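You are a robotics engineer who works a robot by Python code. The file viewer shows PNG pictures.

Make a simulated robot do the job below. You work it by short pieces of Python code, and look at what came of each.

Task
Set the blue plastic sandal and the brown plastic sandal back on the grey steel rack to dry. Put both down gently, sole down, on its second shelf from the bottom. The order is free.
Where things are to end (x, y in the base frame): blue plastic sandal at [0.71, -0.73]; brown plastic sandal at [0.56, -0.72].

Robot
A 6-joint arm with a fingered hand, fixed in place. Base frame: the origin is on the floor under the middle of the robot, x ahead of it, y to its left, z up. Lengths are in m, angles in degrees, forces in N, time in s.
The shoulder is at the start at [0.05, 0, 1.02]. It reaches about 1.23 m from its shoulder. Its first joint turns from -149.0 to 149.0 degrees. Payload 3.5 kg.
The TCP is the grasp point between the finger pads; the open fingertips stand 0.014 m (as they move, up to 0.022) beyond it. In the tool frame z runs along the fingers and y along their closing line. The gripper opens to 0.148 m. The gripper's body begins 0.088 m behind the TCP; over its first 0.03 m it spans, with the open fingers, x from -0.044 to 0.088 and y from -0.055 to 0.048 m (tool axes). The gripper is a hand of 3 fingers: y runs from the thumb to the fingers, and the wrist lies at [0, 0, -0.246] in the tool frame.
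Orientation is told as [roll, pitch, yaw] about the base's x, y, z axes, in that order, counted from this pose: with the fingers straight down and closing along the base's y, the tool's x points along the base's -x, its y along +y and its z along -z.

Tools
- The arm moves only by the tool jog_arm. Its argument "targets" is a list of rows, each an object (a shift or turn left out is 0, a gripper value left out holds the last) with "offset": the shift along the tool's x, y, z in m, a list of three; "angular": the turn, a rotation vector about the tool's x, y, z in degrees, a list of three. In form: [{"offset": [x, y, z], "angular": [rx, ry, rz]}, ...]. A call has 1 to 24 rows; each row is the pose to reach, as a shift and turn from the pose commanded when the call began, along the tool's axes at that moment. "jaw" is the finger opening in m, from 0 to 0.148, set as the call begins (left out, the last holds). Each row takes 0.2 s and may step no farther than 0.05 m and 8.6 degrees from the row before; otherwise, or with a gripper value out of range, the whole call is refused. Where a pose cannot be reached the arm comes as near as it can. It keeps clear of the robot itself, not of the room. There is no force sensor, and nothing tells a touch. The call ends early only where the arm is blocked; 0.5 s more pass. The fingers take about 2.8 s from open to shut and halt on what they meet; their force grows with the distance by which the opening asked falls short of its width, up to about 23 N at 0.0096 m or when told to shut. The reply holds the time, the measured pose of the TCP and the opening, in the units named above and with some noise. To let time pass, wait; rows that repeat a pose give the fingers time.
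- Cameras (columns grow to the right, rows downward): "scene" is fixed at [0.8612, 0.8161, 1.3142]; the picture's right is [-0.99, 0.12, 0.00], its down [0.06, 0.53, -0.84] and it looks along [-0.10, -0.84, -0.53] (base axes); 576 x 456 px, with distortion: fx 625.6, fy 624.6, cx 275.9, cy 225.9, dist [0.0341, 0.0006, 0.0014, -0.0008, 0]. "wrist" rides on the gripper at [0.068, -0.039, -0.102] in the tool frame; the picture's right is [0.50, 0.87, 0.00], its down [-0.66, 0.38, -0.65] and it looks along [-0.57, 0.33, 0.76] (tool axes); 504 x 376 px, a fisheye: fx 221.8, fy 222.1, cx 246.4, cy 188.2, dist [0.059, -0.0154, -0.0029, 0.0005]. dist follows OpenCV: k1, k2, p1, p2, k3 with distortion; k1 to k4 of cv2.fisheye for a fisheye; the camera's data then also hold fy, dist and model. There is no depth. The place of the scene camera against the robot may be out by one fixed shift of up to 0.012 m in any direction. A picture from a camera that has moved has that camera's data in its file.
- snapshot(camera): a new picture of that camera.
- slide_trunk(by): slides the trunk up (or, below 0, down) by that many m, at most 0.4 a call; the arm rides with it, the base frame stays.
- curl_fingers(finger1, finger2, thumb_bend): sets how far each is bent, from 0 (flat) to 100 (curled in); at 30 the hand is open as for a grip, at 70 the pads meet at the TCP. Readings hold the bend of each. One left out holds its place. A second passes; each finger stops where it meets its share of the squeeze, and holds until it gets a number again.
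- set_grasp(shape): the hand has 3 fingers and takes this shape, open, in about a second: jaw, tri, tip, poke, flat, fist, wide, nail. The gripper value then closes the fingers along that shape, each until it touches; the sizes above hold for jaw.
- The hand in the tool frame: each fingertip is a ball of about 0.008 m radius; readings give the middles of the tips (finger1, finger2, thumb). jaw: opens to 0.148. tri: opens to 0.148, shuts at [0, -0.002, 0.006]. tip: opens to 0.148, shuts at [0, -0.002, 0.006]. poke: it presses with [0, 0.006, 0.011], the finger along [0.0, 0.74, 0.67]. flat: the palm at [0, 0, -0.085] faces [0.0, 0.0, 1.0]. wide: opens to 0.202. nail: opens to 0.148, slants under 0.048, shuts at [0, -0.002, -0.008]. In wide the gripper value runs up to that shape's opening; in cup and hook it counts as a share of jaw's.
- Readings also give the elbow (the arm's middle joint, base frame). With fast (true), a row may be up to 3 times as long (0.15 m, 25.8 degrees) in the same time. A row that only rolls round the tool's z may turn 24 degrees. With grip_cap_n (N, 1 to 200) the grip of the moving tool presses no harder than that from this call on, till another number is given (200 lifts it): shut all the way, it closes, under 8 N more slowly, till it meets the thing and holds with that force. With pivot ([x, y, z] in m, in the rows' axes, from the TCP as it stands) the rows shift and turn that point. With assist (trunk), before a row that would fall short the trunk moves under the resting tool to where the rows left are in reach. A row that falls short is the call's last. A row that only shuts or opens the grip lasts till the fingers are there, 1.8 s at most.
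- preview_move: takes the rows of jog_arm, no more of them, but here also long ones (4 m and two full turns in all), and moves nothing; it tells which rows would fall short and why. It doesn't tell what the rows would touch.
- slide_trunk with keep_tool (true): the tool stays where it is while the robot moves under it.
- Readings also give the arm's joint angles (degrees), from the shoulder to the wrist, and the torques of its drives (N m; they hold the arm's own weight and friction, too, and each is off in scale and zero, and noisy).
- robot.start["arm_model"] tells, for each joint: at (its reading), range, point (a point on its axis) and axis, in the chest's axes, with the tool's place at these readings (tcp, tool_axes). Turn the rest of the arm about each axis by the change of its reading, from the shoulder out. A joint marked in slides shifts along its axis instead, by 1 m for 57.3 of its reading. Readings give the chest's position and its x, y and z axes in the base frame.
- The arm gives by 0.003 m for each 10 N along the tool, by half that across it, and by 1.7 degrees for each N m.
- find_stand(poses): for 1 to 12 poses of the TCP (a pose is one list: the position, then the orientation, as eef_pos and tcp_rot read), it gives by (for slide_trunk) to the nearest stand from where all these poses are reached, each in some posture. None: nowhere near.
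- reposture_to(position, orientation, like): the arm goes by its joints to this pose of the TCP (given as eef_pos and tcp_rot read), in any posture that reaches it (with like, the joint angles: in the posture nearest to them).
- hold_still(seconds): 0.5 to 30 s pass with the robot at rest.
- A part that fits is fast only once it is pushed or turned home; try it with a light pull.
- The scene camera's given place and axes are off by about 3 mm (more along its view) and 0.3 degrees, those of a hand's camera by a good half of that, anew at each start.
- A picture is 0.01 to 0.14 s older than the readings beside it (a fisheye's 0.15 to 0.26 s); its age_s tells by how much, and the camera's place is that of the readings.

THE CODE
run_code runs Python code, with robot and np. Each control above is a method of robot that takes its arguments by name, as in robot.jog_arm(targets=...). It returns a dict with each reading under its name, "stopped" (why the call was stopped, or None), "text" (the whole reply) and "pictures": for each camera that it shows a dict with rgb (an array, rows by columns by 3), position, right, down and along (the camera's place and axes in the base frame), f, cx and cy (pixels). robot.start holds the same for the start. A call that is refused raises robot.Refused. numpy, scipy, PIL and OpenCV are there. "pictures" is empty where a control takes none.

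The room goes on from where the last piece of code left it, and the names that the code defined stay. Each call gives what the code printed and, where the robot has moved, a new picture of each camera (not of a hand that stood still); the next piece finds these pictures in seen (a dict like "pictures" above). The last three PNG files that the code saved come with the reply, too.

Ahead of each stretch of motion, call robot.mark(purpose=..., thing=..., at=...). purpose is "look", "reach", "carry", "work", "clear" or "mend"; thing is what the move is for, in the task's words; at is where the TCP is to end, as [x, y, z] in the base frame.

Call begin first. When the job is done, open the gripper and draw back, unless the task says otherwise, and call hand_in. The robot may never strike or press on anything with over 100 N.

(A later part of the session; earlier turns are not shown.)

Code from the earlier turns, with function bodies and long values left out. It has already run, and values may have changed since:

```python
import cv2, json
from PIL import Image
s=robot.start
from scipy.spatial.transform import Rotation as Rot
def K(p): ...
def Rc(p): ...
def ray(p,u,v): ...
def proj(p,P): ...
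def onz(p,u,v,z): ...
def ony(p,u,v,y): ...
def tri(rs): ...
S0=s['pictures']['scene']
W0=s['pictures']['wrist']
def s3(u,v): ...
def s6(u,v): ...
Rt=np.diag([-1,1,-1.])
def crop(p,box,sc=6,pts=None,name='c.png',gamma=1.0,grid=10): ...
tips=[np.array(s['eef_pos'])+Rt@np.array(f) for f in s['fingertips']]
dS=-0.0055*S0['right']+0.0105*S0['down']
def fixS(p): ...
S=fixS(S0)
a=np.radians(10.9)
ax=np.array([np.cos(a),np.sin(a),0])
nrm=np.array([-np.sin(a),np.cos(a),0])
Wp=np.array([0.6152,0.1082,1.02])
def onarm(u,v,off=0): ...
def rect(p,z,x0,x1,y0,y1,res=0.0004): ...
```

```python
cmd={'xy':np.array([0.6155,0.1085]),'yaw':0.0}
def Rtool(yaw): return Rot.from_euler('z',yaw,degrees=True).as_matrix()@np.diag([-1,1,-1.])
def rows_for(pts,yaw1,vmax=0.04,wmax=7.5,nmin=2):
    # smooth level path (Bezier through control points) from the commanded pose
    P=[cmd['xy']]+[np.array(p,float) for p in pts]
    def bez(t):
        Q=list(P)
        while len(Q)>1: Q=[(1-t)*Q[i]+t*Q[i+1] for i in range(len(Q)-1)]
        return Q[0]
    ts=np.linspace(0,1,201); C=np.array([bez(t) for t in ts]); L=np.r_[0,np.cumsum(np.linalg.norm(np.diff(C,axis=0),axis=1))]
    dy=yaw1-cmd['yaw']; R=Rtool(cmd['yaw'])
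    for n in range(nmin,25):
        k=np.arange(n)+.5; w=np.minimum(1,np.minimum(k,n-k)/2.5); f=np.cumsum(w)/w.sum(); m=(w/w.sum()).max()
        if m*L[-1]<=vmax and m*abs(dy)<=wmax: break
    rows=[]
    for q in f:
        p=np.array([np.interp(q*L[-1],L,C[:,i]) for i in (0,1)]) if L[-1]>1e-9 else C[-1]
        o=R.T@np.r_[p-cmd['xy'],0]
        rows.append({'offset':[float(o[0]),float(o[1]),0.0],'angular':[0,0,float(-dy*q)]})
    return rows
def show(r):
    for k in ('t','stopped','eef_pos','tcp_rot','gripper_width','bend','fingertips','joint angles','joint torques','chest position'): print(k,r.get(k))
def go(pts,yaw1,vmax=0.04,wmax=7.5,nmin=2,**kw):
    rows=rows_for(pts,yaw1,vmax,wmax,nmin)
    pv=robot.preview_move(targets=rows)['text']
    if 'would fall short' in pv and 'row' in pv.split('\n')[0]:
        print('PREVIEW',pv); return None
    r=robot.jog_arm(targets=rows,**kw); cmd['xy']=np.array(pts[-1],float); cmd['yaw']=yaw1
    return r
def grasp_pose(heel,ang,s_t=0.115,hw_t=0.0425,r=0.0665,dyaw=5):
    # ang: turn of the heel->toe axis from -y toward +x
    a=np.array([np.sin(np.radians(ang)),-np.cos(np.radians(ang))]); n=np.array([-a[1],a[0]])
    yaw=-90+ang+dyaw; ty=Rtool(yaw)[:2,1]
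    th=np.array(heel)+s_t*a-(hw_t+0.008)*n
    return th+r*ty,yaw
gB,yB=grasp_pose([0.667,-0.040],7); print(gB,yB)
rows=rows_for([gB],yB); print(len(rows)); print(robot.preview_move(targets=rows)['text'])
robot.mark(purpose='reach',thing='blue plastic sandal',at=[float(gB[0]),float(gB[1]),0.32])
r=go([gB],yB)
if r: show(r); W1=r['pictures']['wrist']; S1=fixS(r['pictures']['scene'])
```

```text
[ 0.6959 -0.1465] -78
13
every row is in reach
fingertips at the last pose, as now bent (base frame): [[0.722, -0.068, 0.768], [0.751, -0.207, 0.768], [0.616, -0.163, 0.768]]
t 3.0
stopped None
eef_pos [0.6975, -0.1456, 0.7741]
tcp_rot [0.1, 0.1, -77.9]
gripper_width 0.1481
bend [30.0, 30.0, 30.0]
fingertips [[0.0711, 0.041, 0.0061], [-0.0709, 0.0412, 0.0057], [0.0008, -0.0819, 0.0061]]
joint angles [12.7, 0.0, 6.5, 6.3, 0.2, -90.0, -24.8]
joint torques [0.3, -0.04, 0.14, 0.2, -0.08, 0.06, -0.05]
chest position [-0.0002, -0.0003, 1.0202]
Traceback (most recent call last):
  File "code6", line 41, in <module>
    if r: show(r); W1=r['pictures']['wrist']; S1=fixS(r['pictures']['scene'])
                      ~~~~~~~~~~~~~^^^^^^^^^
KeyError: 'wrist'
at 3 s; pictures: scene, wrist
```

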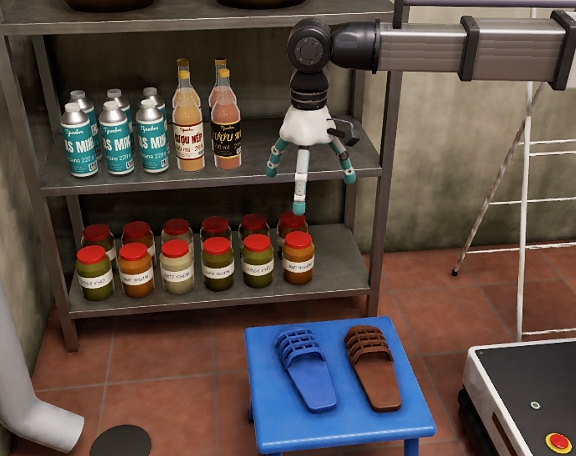

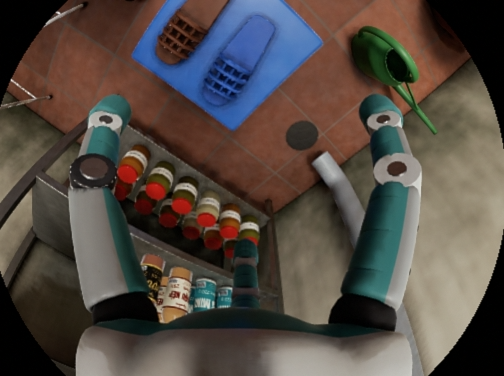

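```python
W1=seen['wrist']; S1=fixS(seen['scene']); R1=r
print({k:v for k,v in W1.items() if k!='rgb'})
def pose(r): 
    R=Rot.from_euler('xyz',r['tcp_rot'],degrees=True).as_matrix()@np.diag([-1,1,-1.]); return np.array(r['eef_pos']),R
def tipsof(r):
    p,R=pose(r); return np.array([p+R@np.array(f) for f in r['fingertips']])
crop(S1,(250,0,430,225),6,np.vstack([tipsof(r),np.array(r['eef_pos'])+[0,0,0.246]]),'a.png')
Image.fromarray(np.hstack([rect(S,0.317,0.46,0.80,-0.34,0.02),rect(W1,0.317,0.46,0.80,-0.34,0.02)])).save('b.png')
r=robot.slide_trunk(by=-0.37); show(r); R2=r
```

```text
{'position': array([ 0.6446, -0.0851,  0.8765]), 'right': array([0.7425, 0.6699, 0.002 ]), 'down': array([ 0.5067, -0.5636,  0.6524]), 'along': array([ 0.4381, -0.4833, -0.7579]), 'f': 221.8, 'cx': 246.4, 'cy': 188.2, 'fy': 222.1, 'dist': array([ 0.059 , -0.0154, -0.0029,  0.0005]), 'model': 'fisheye', 'age_s': 0.194}
t 7.7
stopped None
eef_pos [0.6974, -0.145, 0.404]
tcp_rot [0.1, 0.1, -77.9]
gripper_width 0.1481
bend [30.0, 30.0, 30.0]
fingertips [[0.0711, 0.041, 0.0061], [-0.0709, 0.0412, 0.0057], [0.0008, -0.0819, 0.0061]]
joint angles [12.7, 0.0, 6.5, 6.3, 0.1, -90.0, -24.9]
joint torques [0.13, -0.04, 0.1, 0.16, 0.0, -0.03, -0.01]
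chest position [0.0007, -0.0004, 0.6497]
at 8 s; pictures: scene, wrist, a.png, b.png
```

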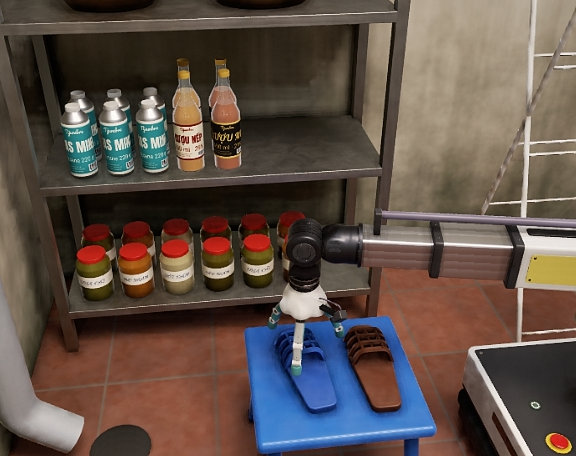

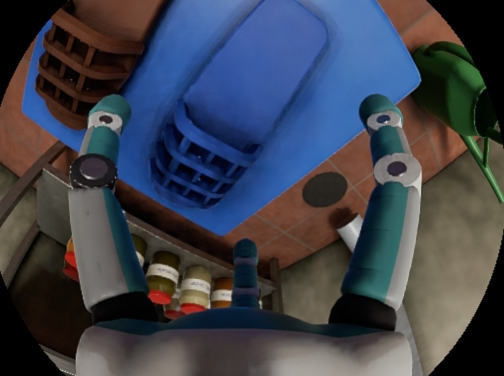

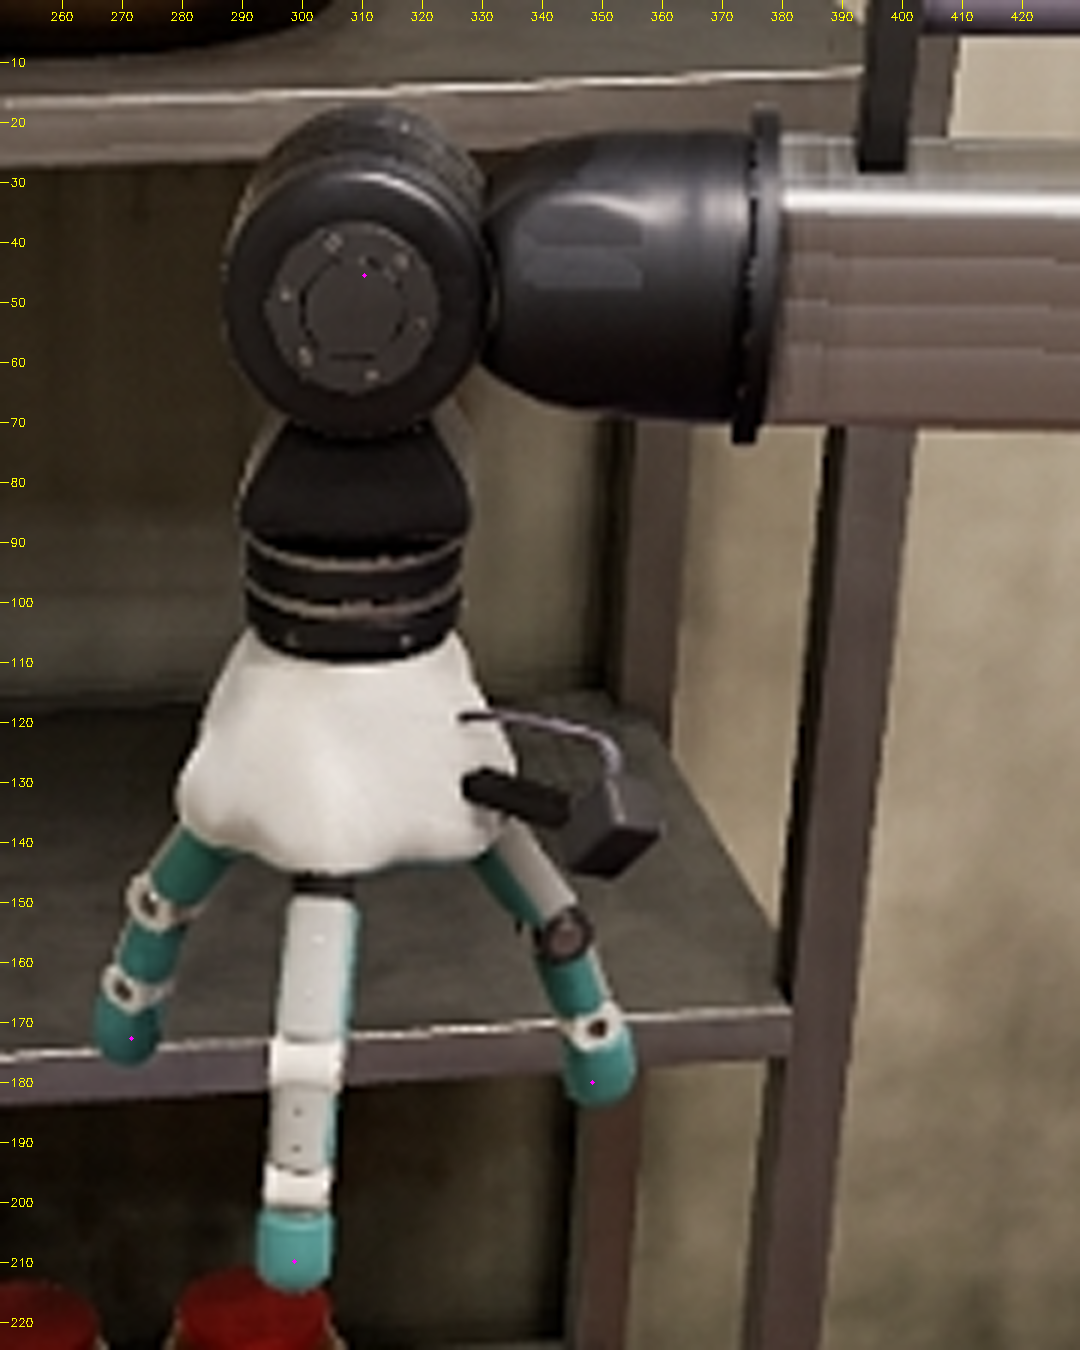

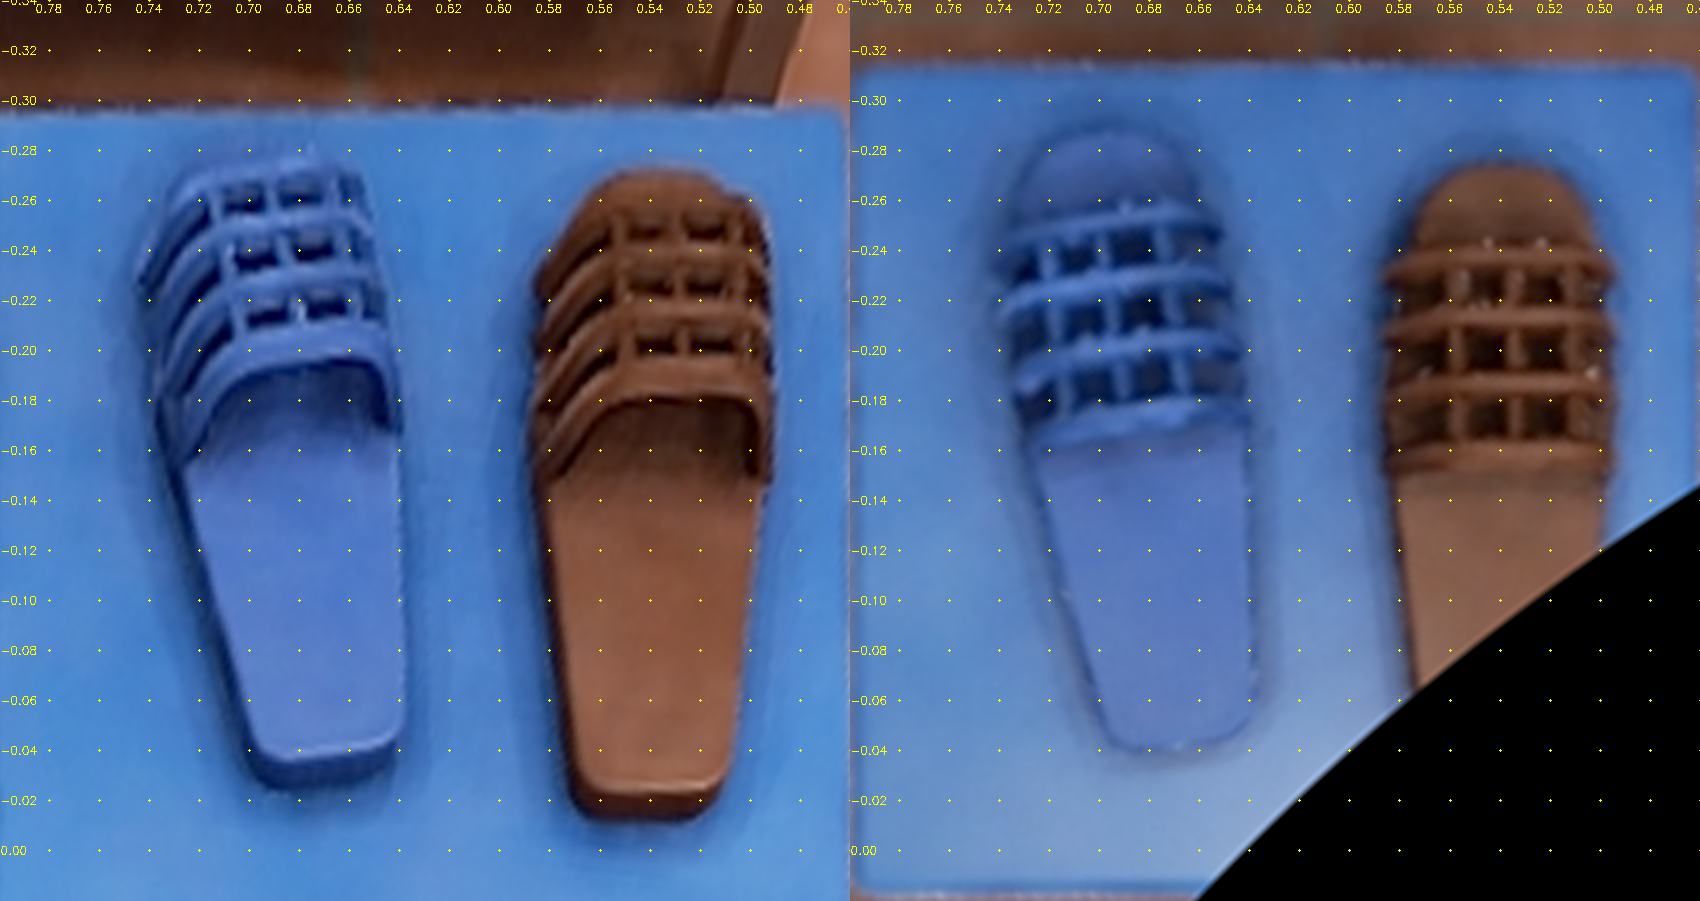

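```python
def snap(n='wrist',k=4):
    ps=[robot.snapshot(camera=n)['pictures'][n] for i in range(k)]
    p=dict(ps[-1]); p['rgb']=np.mean([q['rgb'] for q in ps],0).round().astype(np.uint8)
    for key in ('position','right','down','along'): p[key]=np.mean([q[key] for q in ps],0)
    return p
W2=snap('wrist'); S2=fixS(snap('scene'))
print({k:v for k,v in W2.items() if k!='rgb'})
Image.fromarray(np.hstack([rect(W2,0.317,0.46,0.82,-0.34,0.04),rect(W1,0.317,0.46,0.82,-0.34,0.04)])).save('b.png')
crop(W2,(10,0,440,250),4,None,'a.png',gamma=0.8,grid=20)
crop(S2,(240,270,440,456),7,tipsof(R2),'c.png',gamma=0.8)
```

```text
{'position': array([ 0.6445, -0.0862,  0.5048]), 'right': array([0.7415, 0.6709, 0.0033]), 'down': array([ 0.5059, -0.5624,  0.654 ]), 'along': array([ 0.4405, -0.4833, -0.7565]), 'f': 221.8, 'cx': 246.4, 'cy': 188.2, 'fy': 222.1, 'dist': array([ 0.059 , -0.0154, -0.0029,  0.0005]), 'model': 'fisheye', 'age_s': 0.212}
at 8 s; pictures: b.png, a.png, c.png
```

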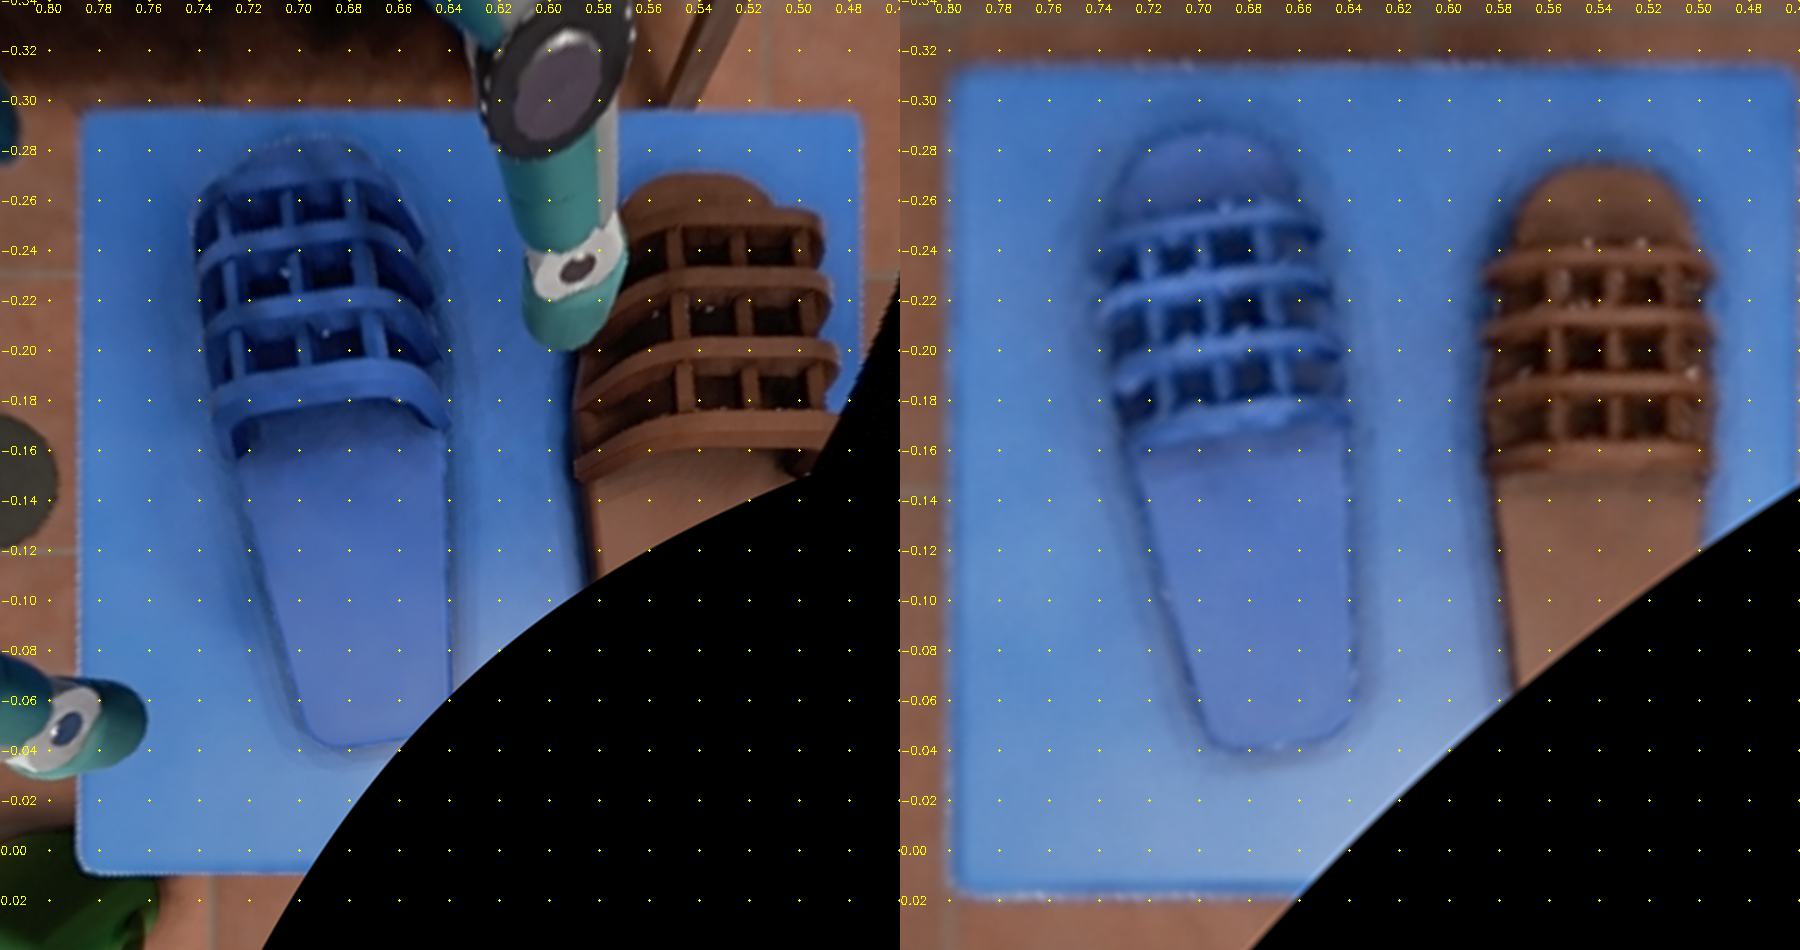

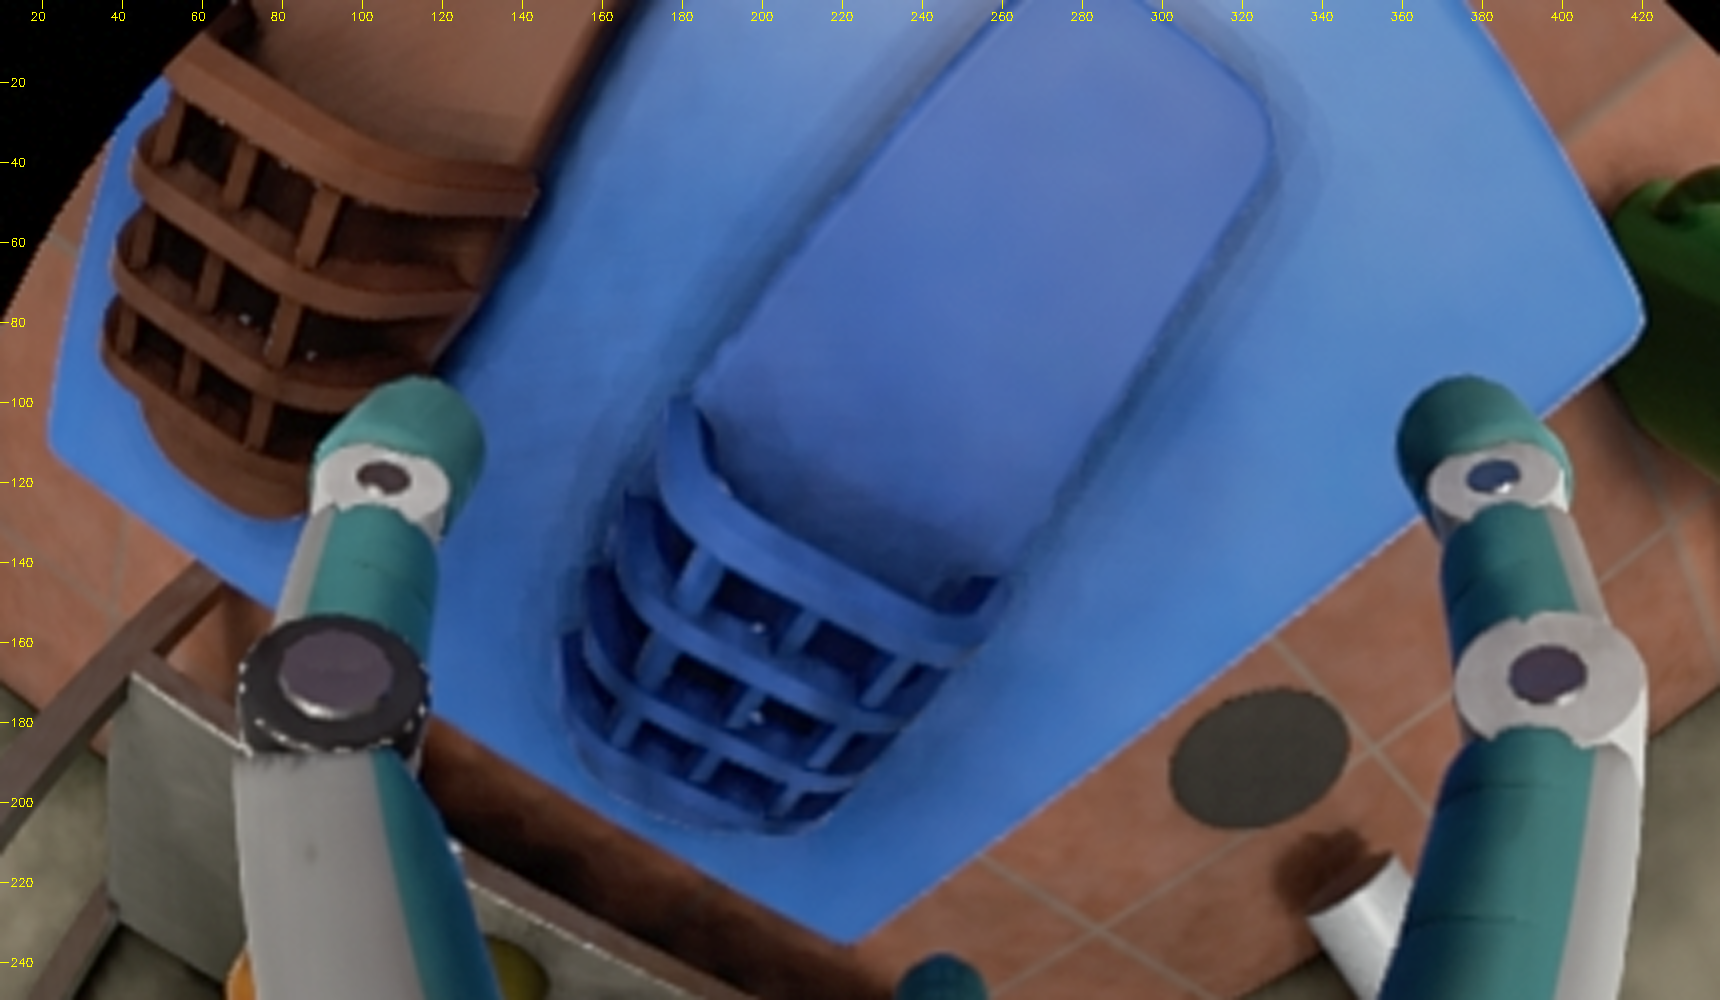

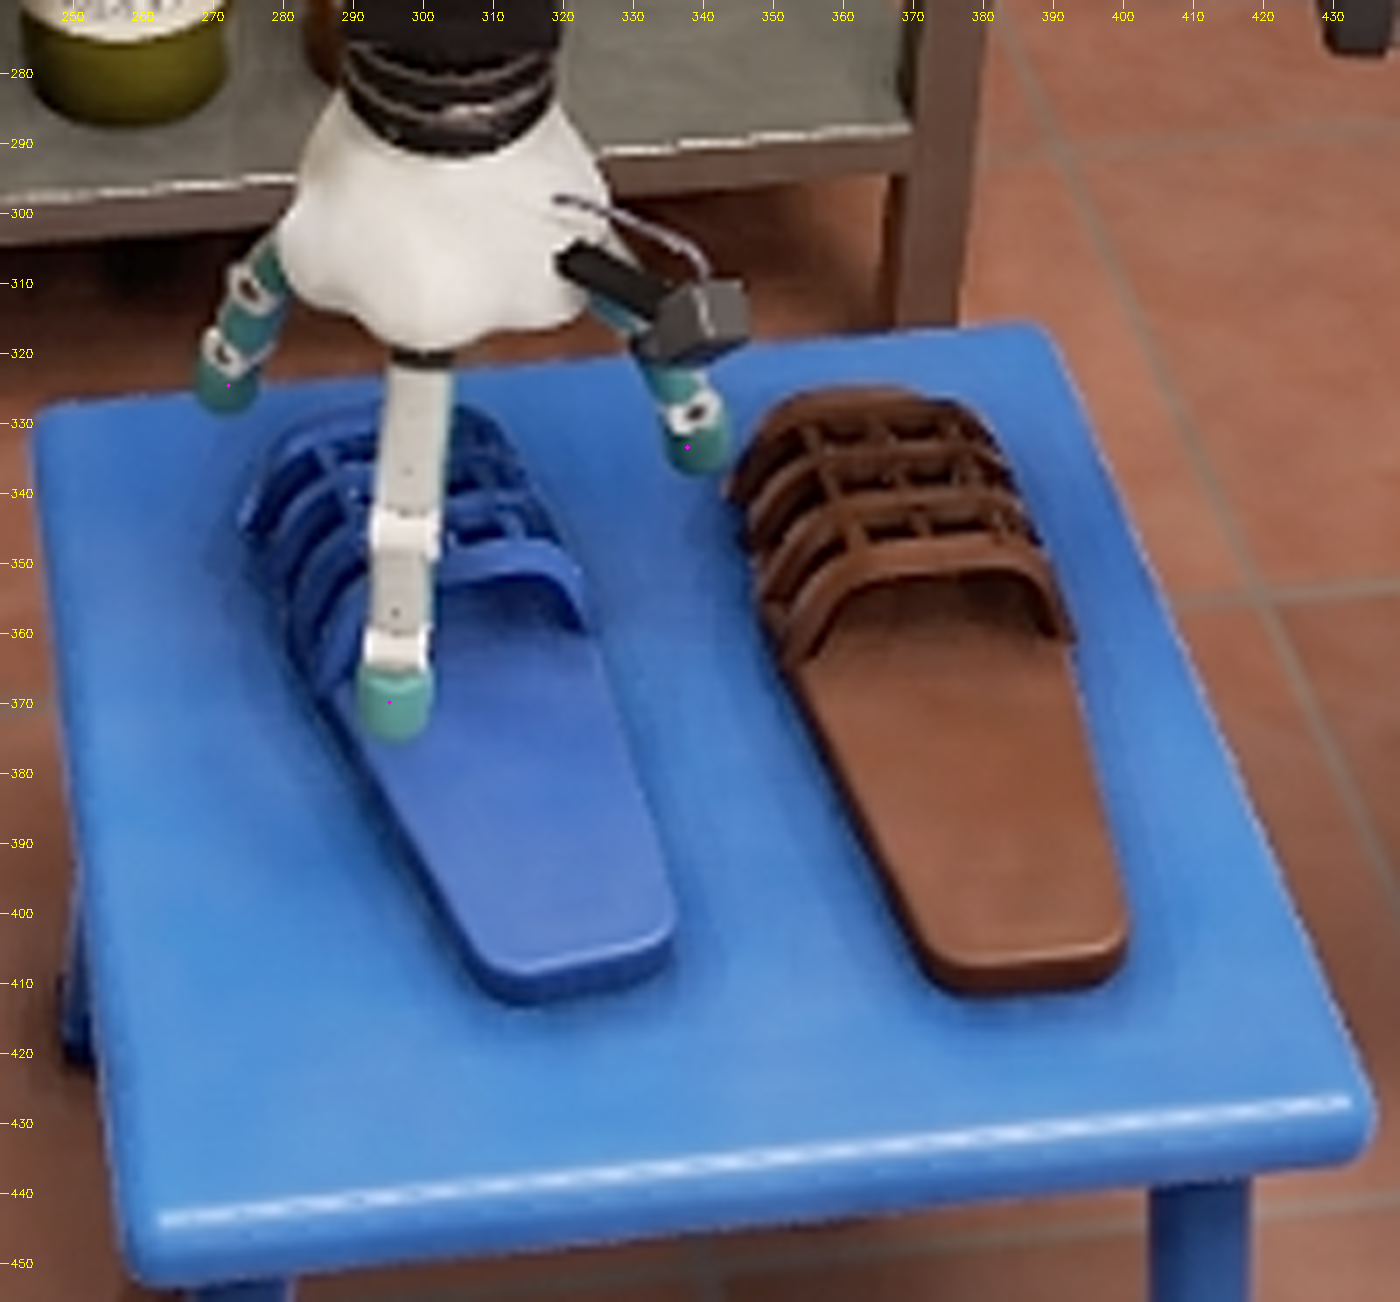

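```python
from scipy.optimize import least_squares
from scipy.ndimage import map_coordinates
def edgepts(p,A,B,nrm,z,n=25,half=0.014,feat=None):
    # strongest colour step across the line A-B on plane z; returns pixels
    img=p['rgb'].astype(float); f=(img[...,2]-img[...,0]) if feat is None else feat(img)
    out=[]
    for t in np.linspace(0,1,n):
        c=np.array(A)*(1-t)+np.array(B)*t; ss=np.linspace(-half,half,141)
        P=np.c_[c[None]+ss[:,None]*np.array(nrm)[None],np.full(141,z)]
        uv=proj(p,P)
        if (uv<2).any() or (uv[:,0]>img.shape[1]-3).any() or (uv[:,1]>img.shape[0]-3).any(): continue
        v=map_coordinates(f,[uv[:,1],uv[:,0]],order=1)
        lo,hi=np.median(v[-25:]),np.median(v[:25])
        if hi-lo<60 or lo>0: continue
        i=np.where(v>(lo+hi)/2)[0].max()
        if i>=140: continue
        out.append(uv[i])
    return np.array(out)
x0,x1,y0,y1=0.452,0.805,-0.319,0.021
E={}
for nm,p in dict(W0=W0,W1=W1,W2=W2,S=S).items():
    for e,(A,B,nr) in dict(xp=((x1,y0+.03),(x1,y1-.03),(1,0)),xm=((x0,y0+.03),(x0,y1-.03),(-1,0)),yp=((x0+.03,y1),(x1-.03,y1),(0,1)),ym=((x0+.03,y0),(x1-.03,y0),(0,-1))).items():
        if nm=='S' and e in('yp','xp'): continue
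        if nm=='W0' and e=='yp': continue
        uv=edgepts(p,A,B,nr,0.291)
        if len(uv)>2:
            P=np.array([onz(p,*q,0.291) for q in uv]); k=0 if e[0]=='x' else 1
            E[nm,e]=(p,uv); print(nm,e,len(uv),np.median(P[:,k]).round(4),P[:,k].std().round(4),np.polyfit(P[:,1-k],P[:,k],1)[0].round(4))
def res(q,rho,useS=True):
    out=[]
    for (nm,e),(p,uv) in E.items():
        if nm=='S' and not useS: continue
        k=0 if e[0]=='x' else 1; sg=1 if e[1]=='p' else -1; c=q[dict(xm=0,xp=1,ym=2,yp=3)[e]]-sg*rho; zc=q[4]-rho
        for u in uv:
            o,d=ray(p,*u); dd=np.array([d[k],d[2]]); dd/=np.linalg.norm(dd); nn=np.array([-dd[1],dd[0]]); nn*=np.sign(nn[0])*sg
            dist=np.hypot(o[k]-c,o[2]-zc)
            out.append((nn@np.array([o[k]-c,o[2]-zc])-rho)/dist*p['f'])
    return np.array(out)
for rho in (0.004,0.008,0.012):
  for useS in (True,False):
    f=least_squares(res,[x0,x1,y0,y1,0.295],args=(rho,useS),loss='soft_l1',f_scale=0.5); print(rho,useS,f.x,np.median(abs(f.fun)).round(2))
```

```text
W0 xp 25 0.8096 0.0002 0.0006
W0 ym 12 -0.3223 0.0003 0.0024
W1 xp 25 0.8082 0.0002 0.0009
W1 xm 11 0.4508 0.0001 -0.0007
W1 yp 8 0.024 0.0001 -0.0003
W1 ym 25 -0.3244 0.0002 0.0019
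W2 xp 22 0.8085 0.0002 0.0012
W2 xm 8 0.4522 0.0018 0.043
W2 yp 5 0.0228 0.0002 0.0083
W2 ym 20 -0.3252 0.0005 -0.0036
S xm 25 0.4486 0.0003 -0.0028
S ym 25 -0.3251 0.0005 0.0052
0.004 True [ 0.4485  0.8093 -0.3253  0.0238  0.2927] 0.21
0.004 False [ 0.4512  0.8092 -0.3251  0.0238  0.2928] 0.23
0.008 True [ 0.448   0.8098 -0.3258  0.0243  0.2945] 0.21
0.008 False [ 0.4507  0.8097 -0.3256  0.0243  0.2947] 0.21
0.012 True [ 0.4474  0.8104 -0.3262  0.0249  0.2964] 0.22
0.012 False [ 0.4502  0.8103 -0.326   0.0248  0.2966] 0.2
at 8 s; pictures: none, as the robot has not moved
```

```python
r=robot.slide_trunk(by=-0.0893); show(r)
W3=snap('wrist',2)
ok=abs(r['eef_pos'][2]-0.3147)<0.002 and max(abs(b-30) for b in r['bend'])<1.0 and not r['stopped']
print(ok)
if ok:
    r=robot.jog_arm(targets=[{'offset':[0,0,0]}],jaw=0.0,grip_cap_n=15); show(r); print(tipsof(r))
Image.fromarray(W3['rgb']).resize((1008,752),Image.LANCZOS).save('a.png')
```

```text
t 9.2
stopped None
eef_pos [0.6973, -0.1453, 0.3163]
tcp_rot [0.1, 0.1, -77.9]
gripper_width 0.1481
bend [30.0, 30.0, 30.0]
fingertips [[0.0711, 0.041, 0.0061], [-0.0709, 0.0412, 0.0057], [0.0008, -0.0819, 0.0061]]
joint angles [12.7, 0.0, 6.5, 6.3, 0.1, -90.0, -24.9]
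joint torques [0.09, -0.04, 0.38, 0.07, 0.03, -0.03, 0.0]
chest position [0.0005, -0.0003, 0.5612]
True
t 11.3
stopped None
eef_pos [0.6975, -0.1454, 0.3167]
tcp_rot [0.3, 0.0, -78.0]
gripper_width 0.1156
bend [43.0, 38.0, 38.0]
fingertips [[0.05, 0.0301, 0.0062], [-0.0578, 0.034, 0.0069], [0.0, -0.0635, 0.0063]]
joint angles [12.7, 0.0, 6.5, 6.3, 0.1, -89.9, -24.8]
joint torques [-0.19, -0.04, -0.37, -0.53, 0.11, -0.21, -0.01]
chest position [0.0004, -0.0003, 0.5613]
[[ 0.7166 -0.0902  0.3107]
 [ 0.7428 -0.1949  0.31  ]
 [ 0.6354 -0.1586  0.3101]]
at 11 s; pictures: scene, wrist, a.png
```

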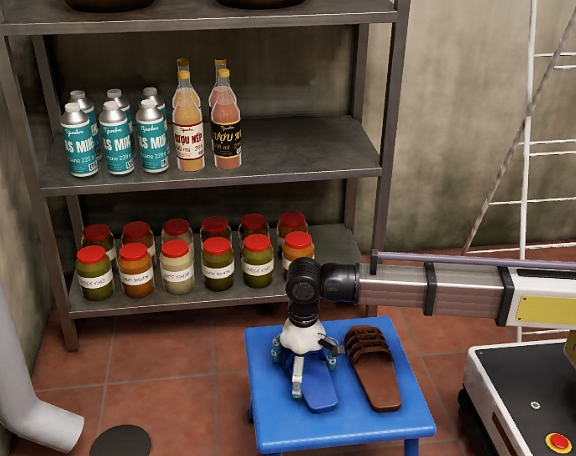

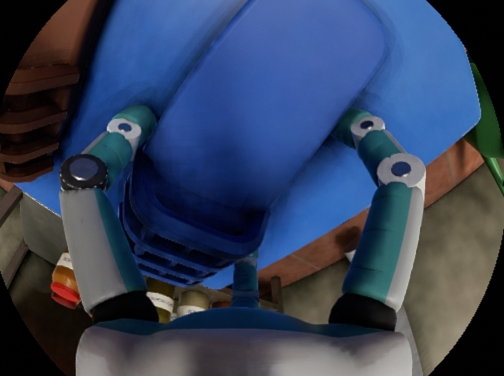

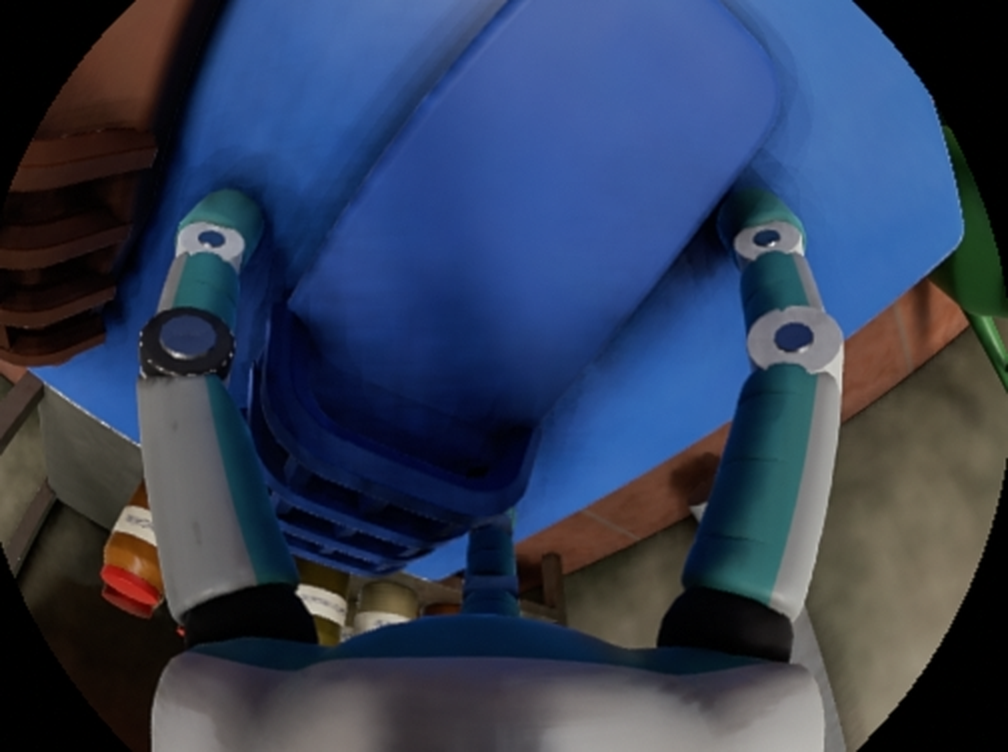

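```python
R4=r
W4=snap('wrist',4); S4=fixS(snap('scene',4))
crop(W4,(50,0,440,310),4,tipsof(R4),'a.png',gamma=0.55,grid=20)
crop(S4,(255,320,365,425),12,tipsof(R4),'c.png',gamma=0.7)
Image.fromarray(np.hstack([rect(W4,0.311,0.58,0.80,-0.30,0.0,0.0003),rect(W3,0.311,0.58,0.80,-0.30,0.0,0.0003),rect(W2,0.311,0.58,0.80,-0.30,0.0,0.0003)])).save('b.png')
print(W4['position'],W3['position'])
```

```text
[ 0.6448 -0.0863  0.4175] [ 0.6447 -0.0862  0.4173]
at 11 s; pictures: a.png, c.png
```

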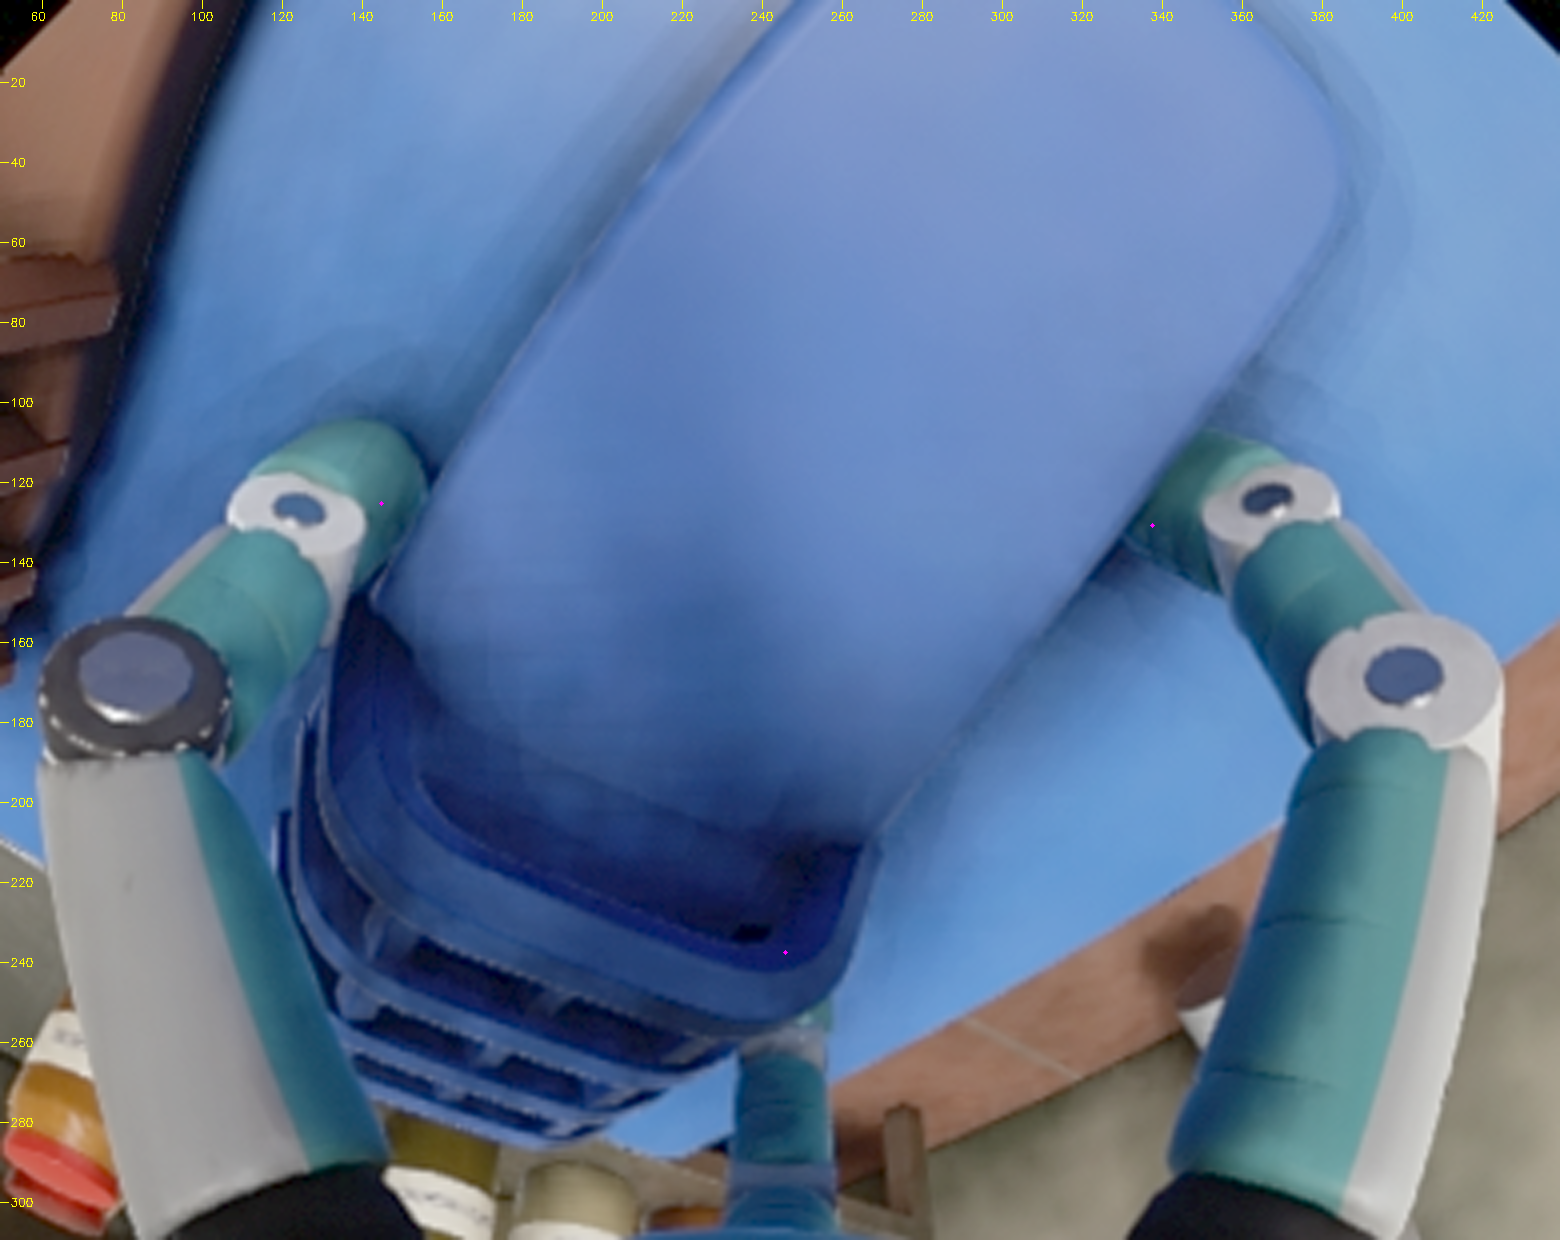

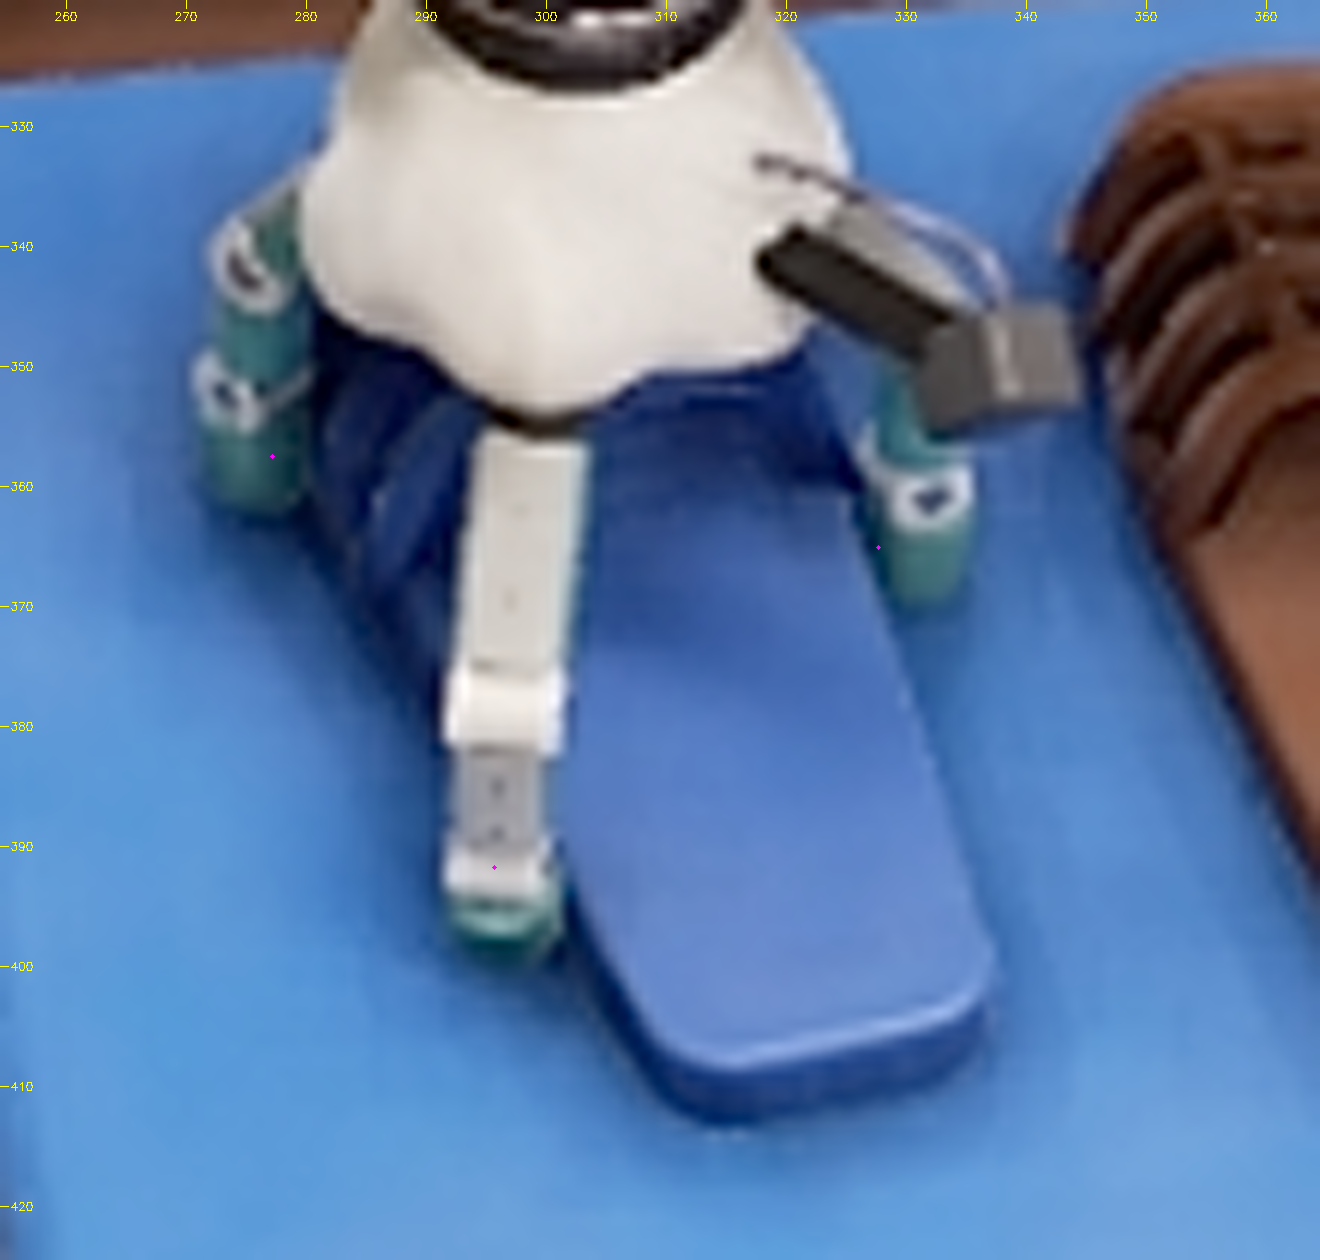

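```python
crop(W1,(20,100,300,340),6,None,'a.png',gamma=0.6)
crop(W2,(0,130,300,376),6,None,'b.png',gamma=0.55)
```

```text
at 11 s; pictures: a.png, b.png
```

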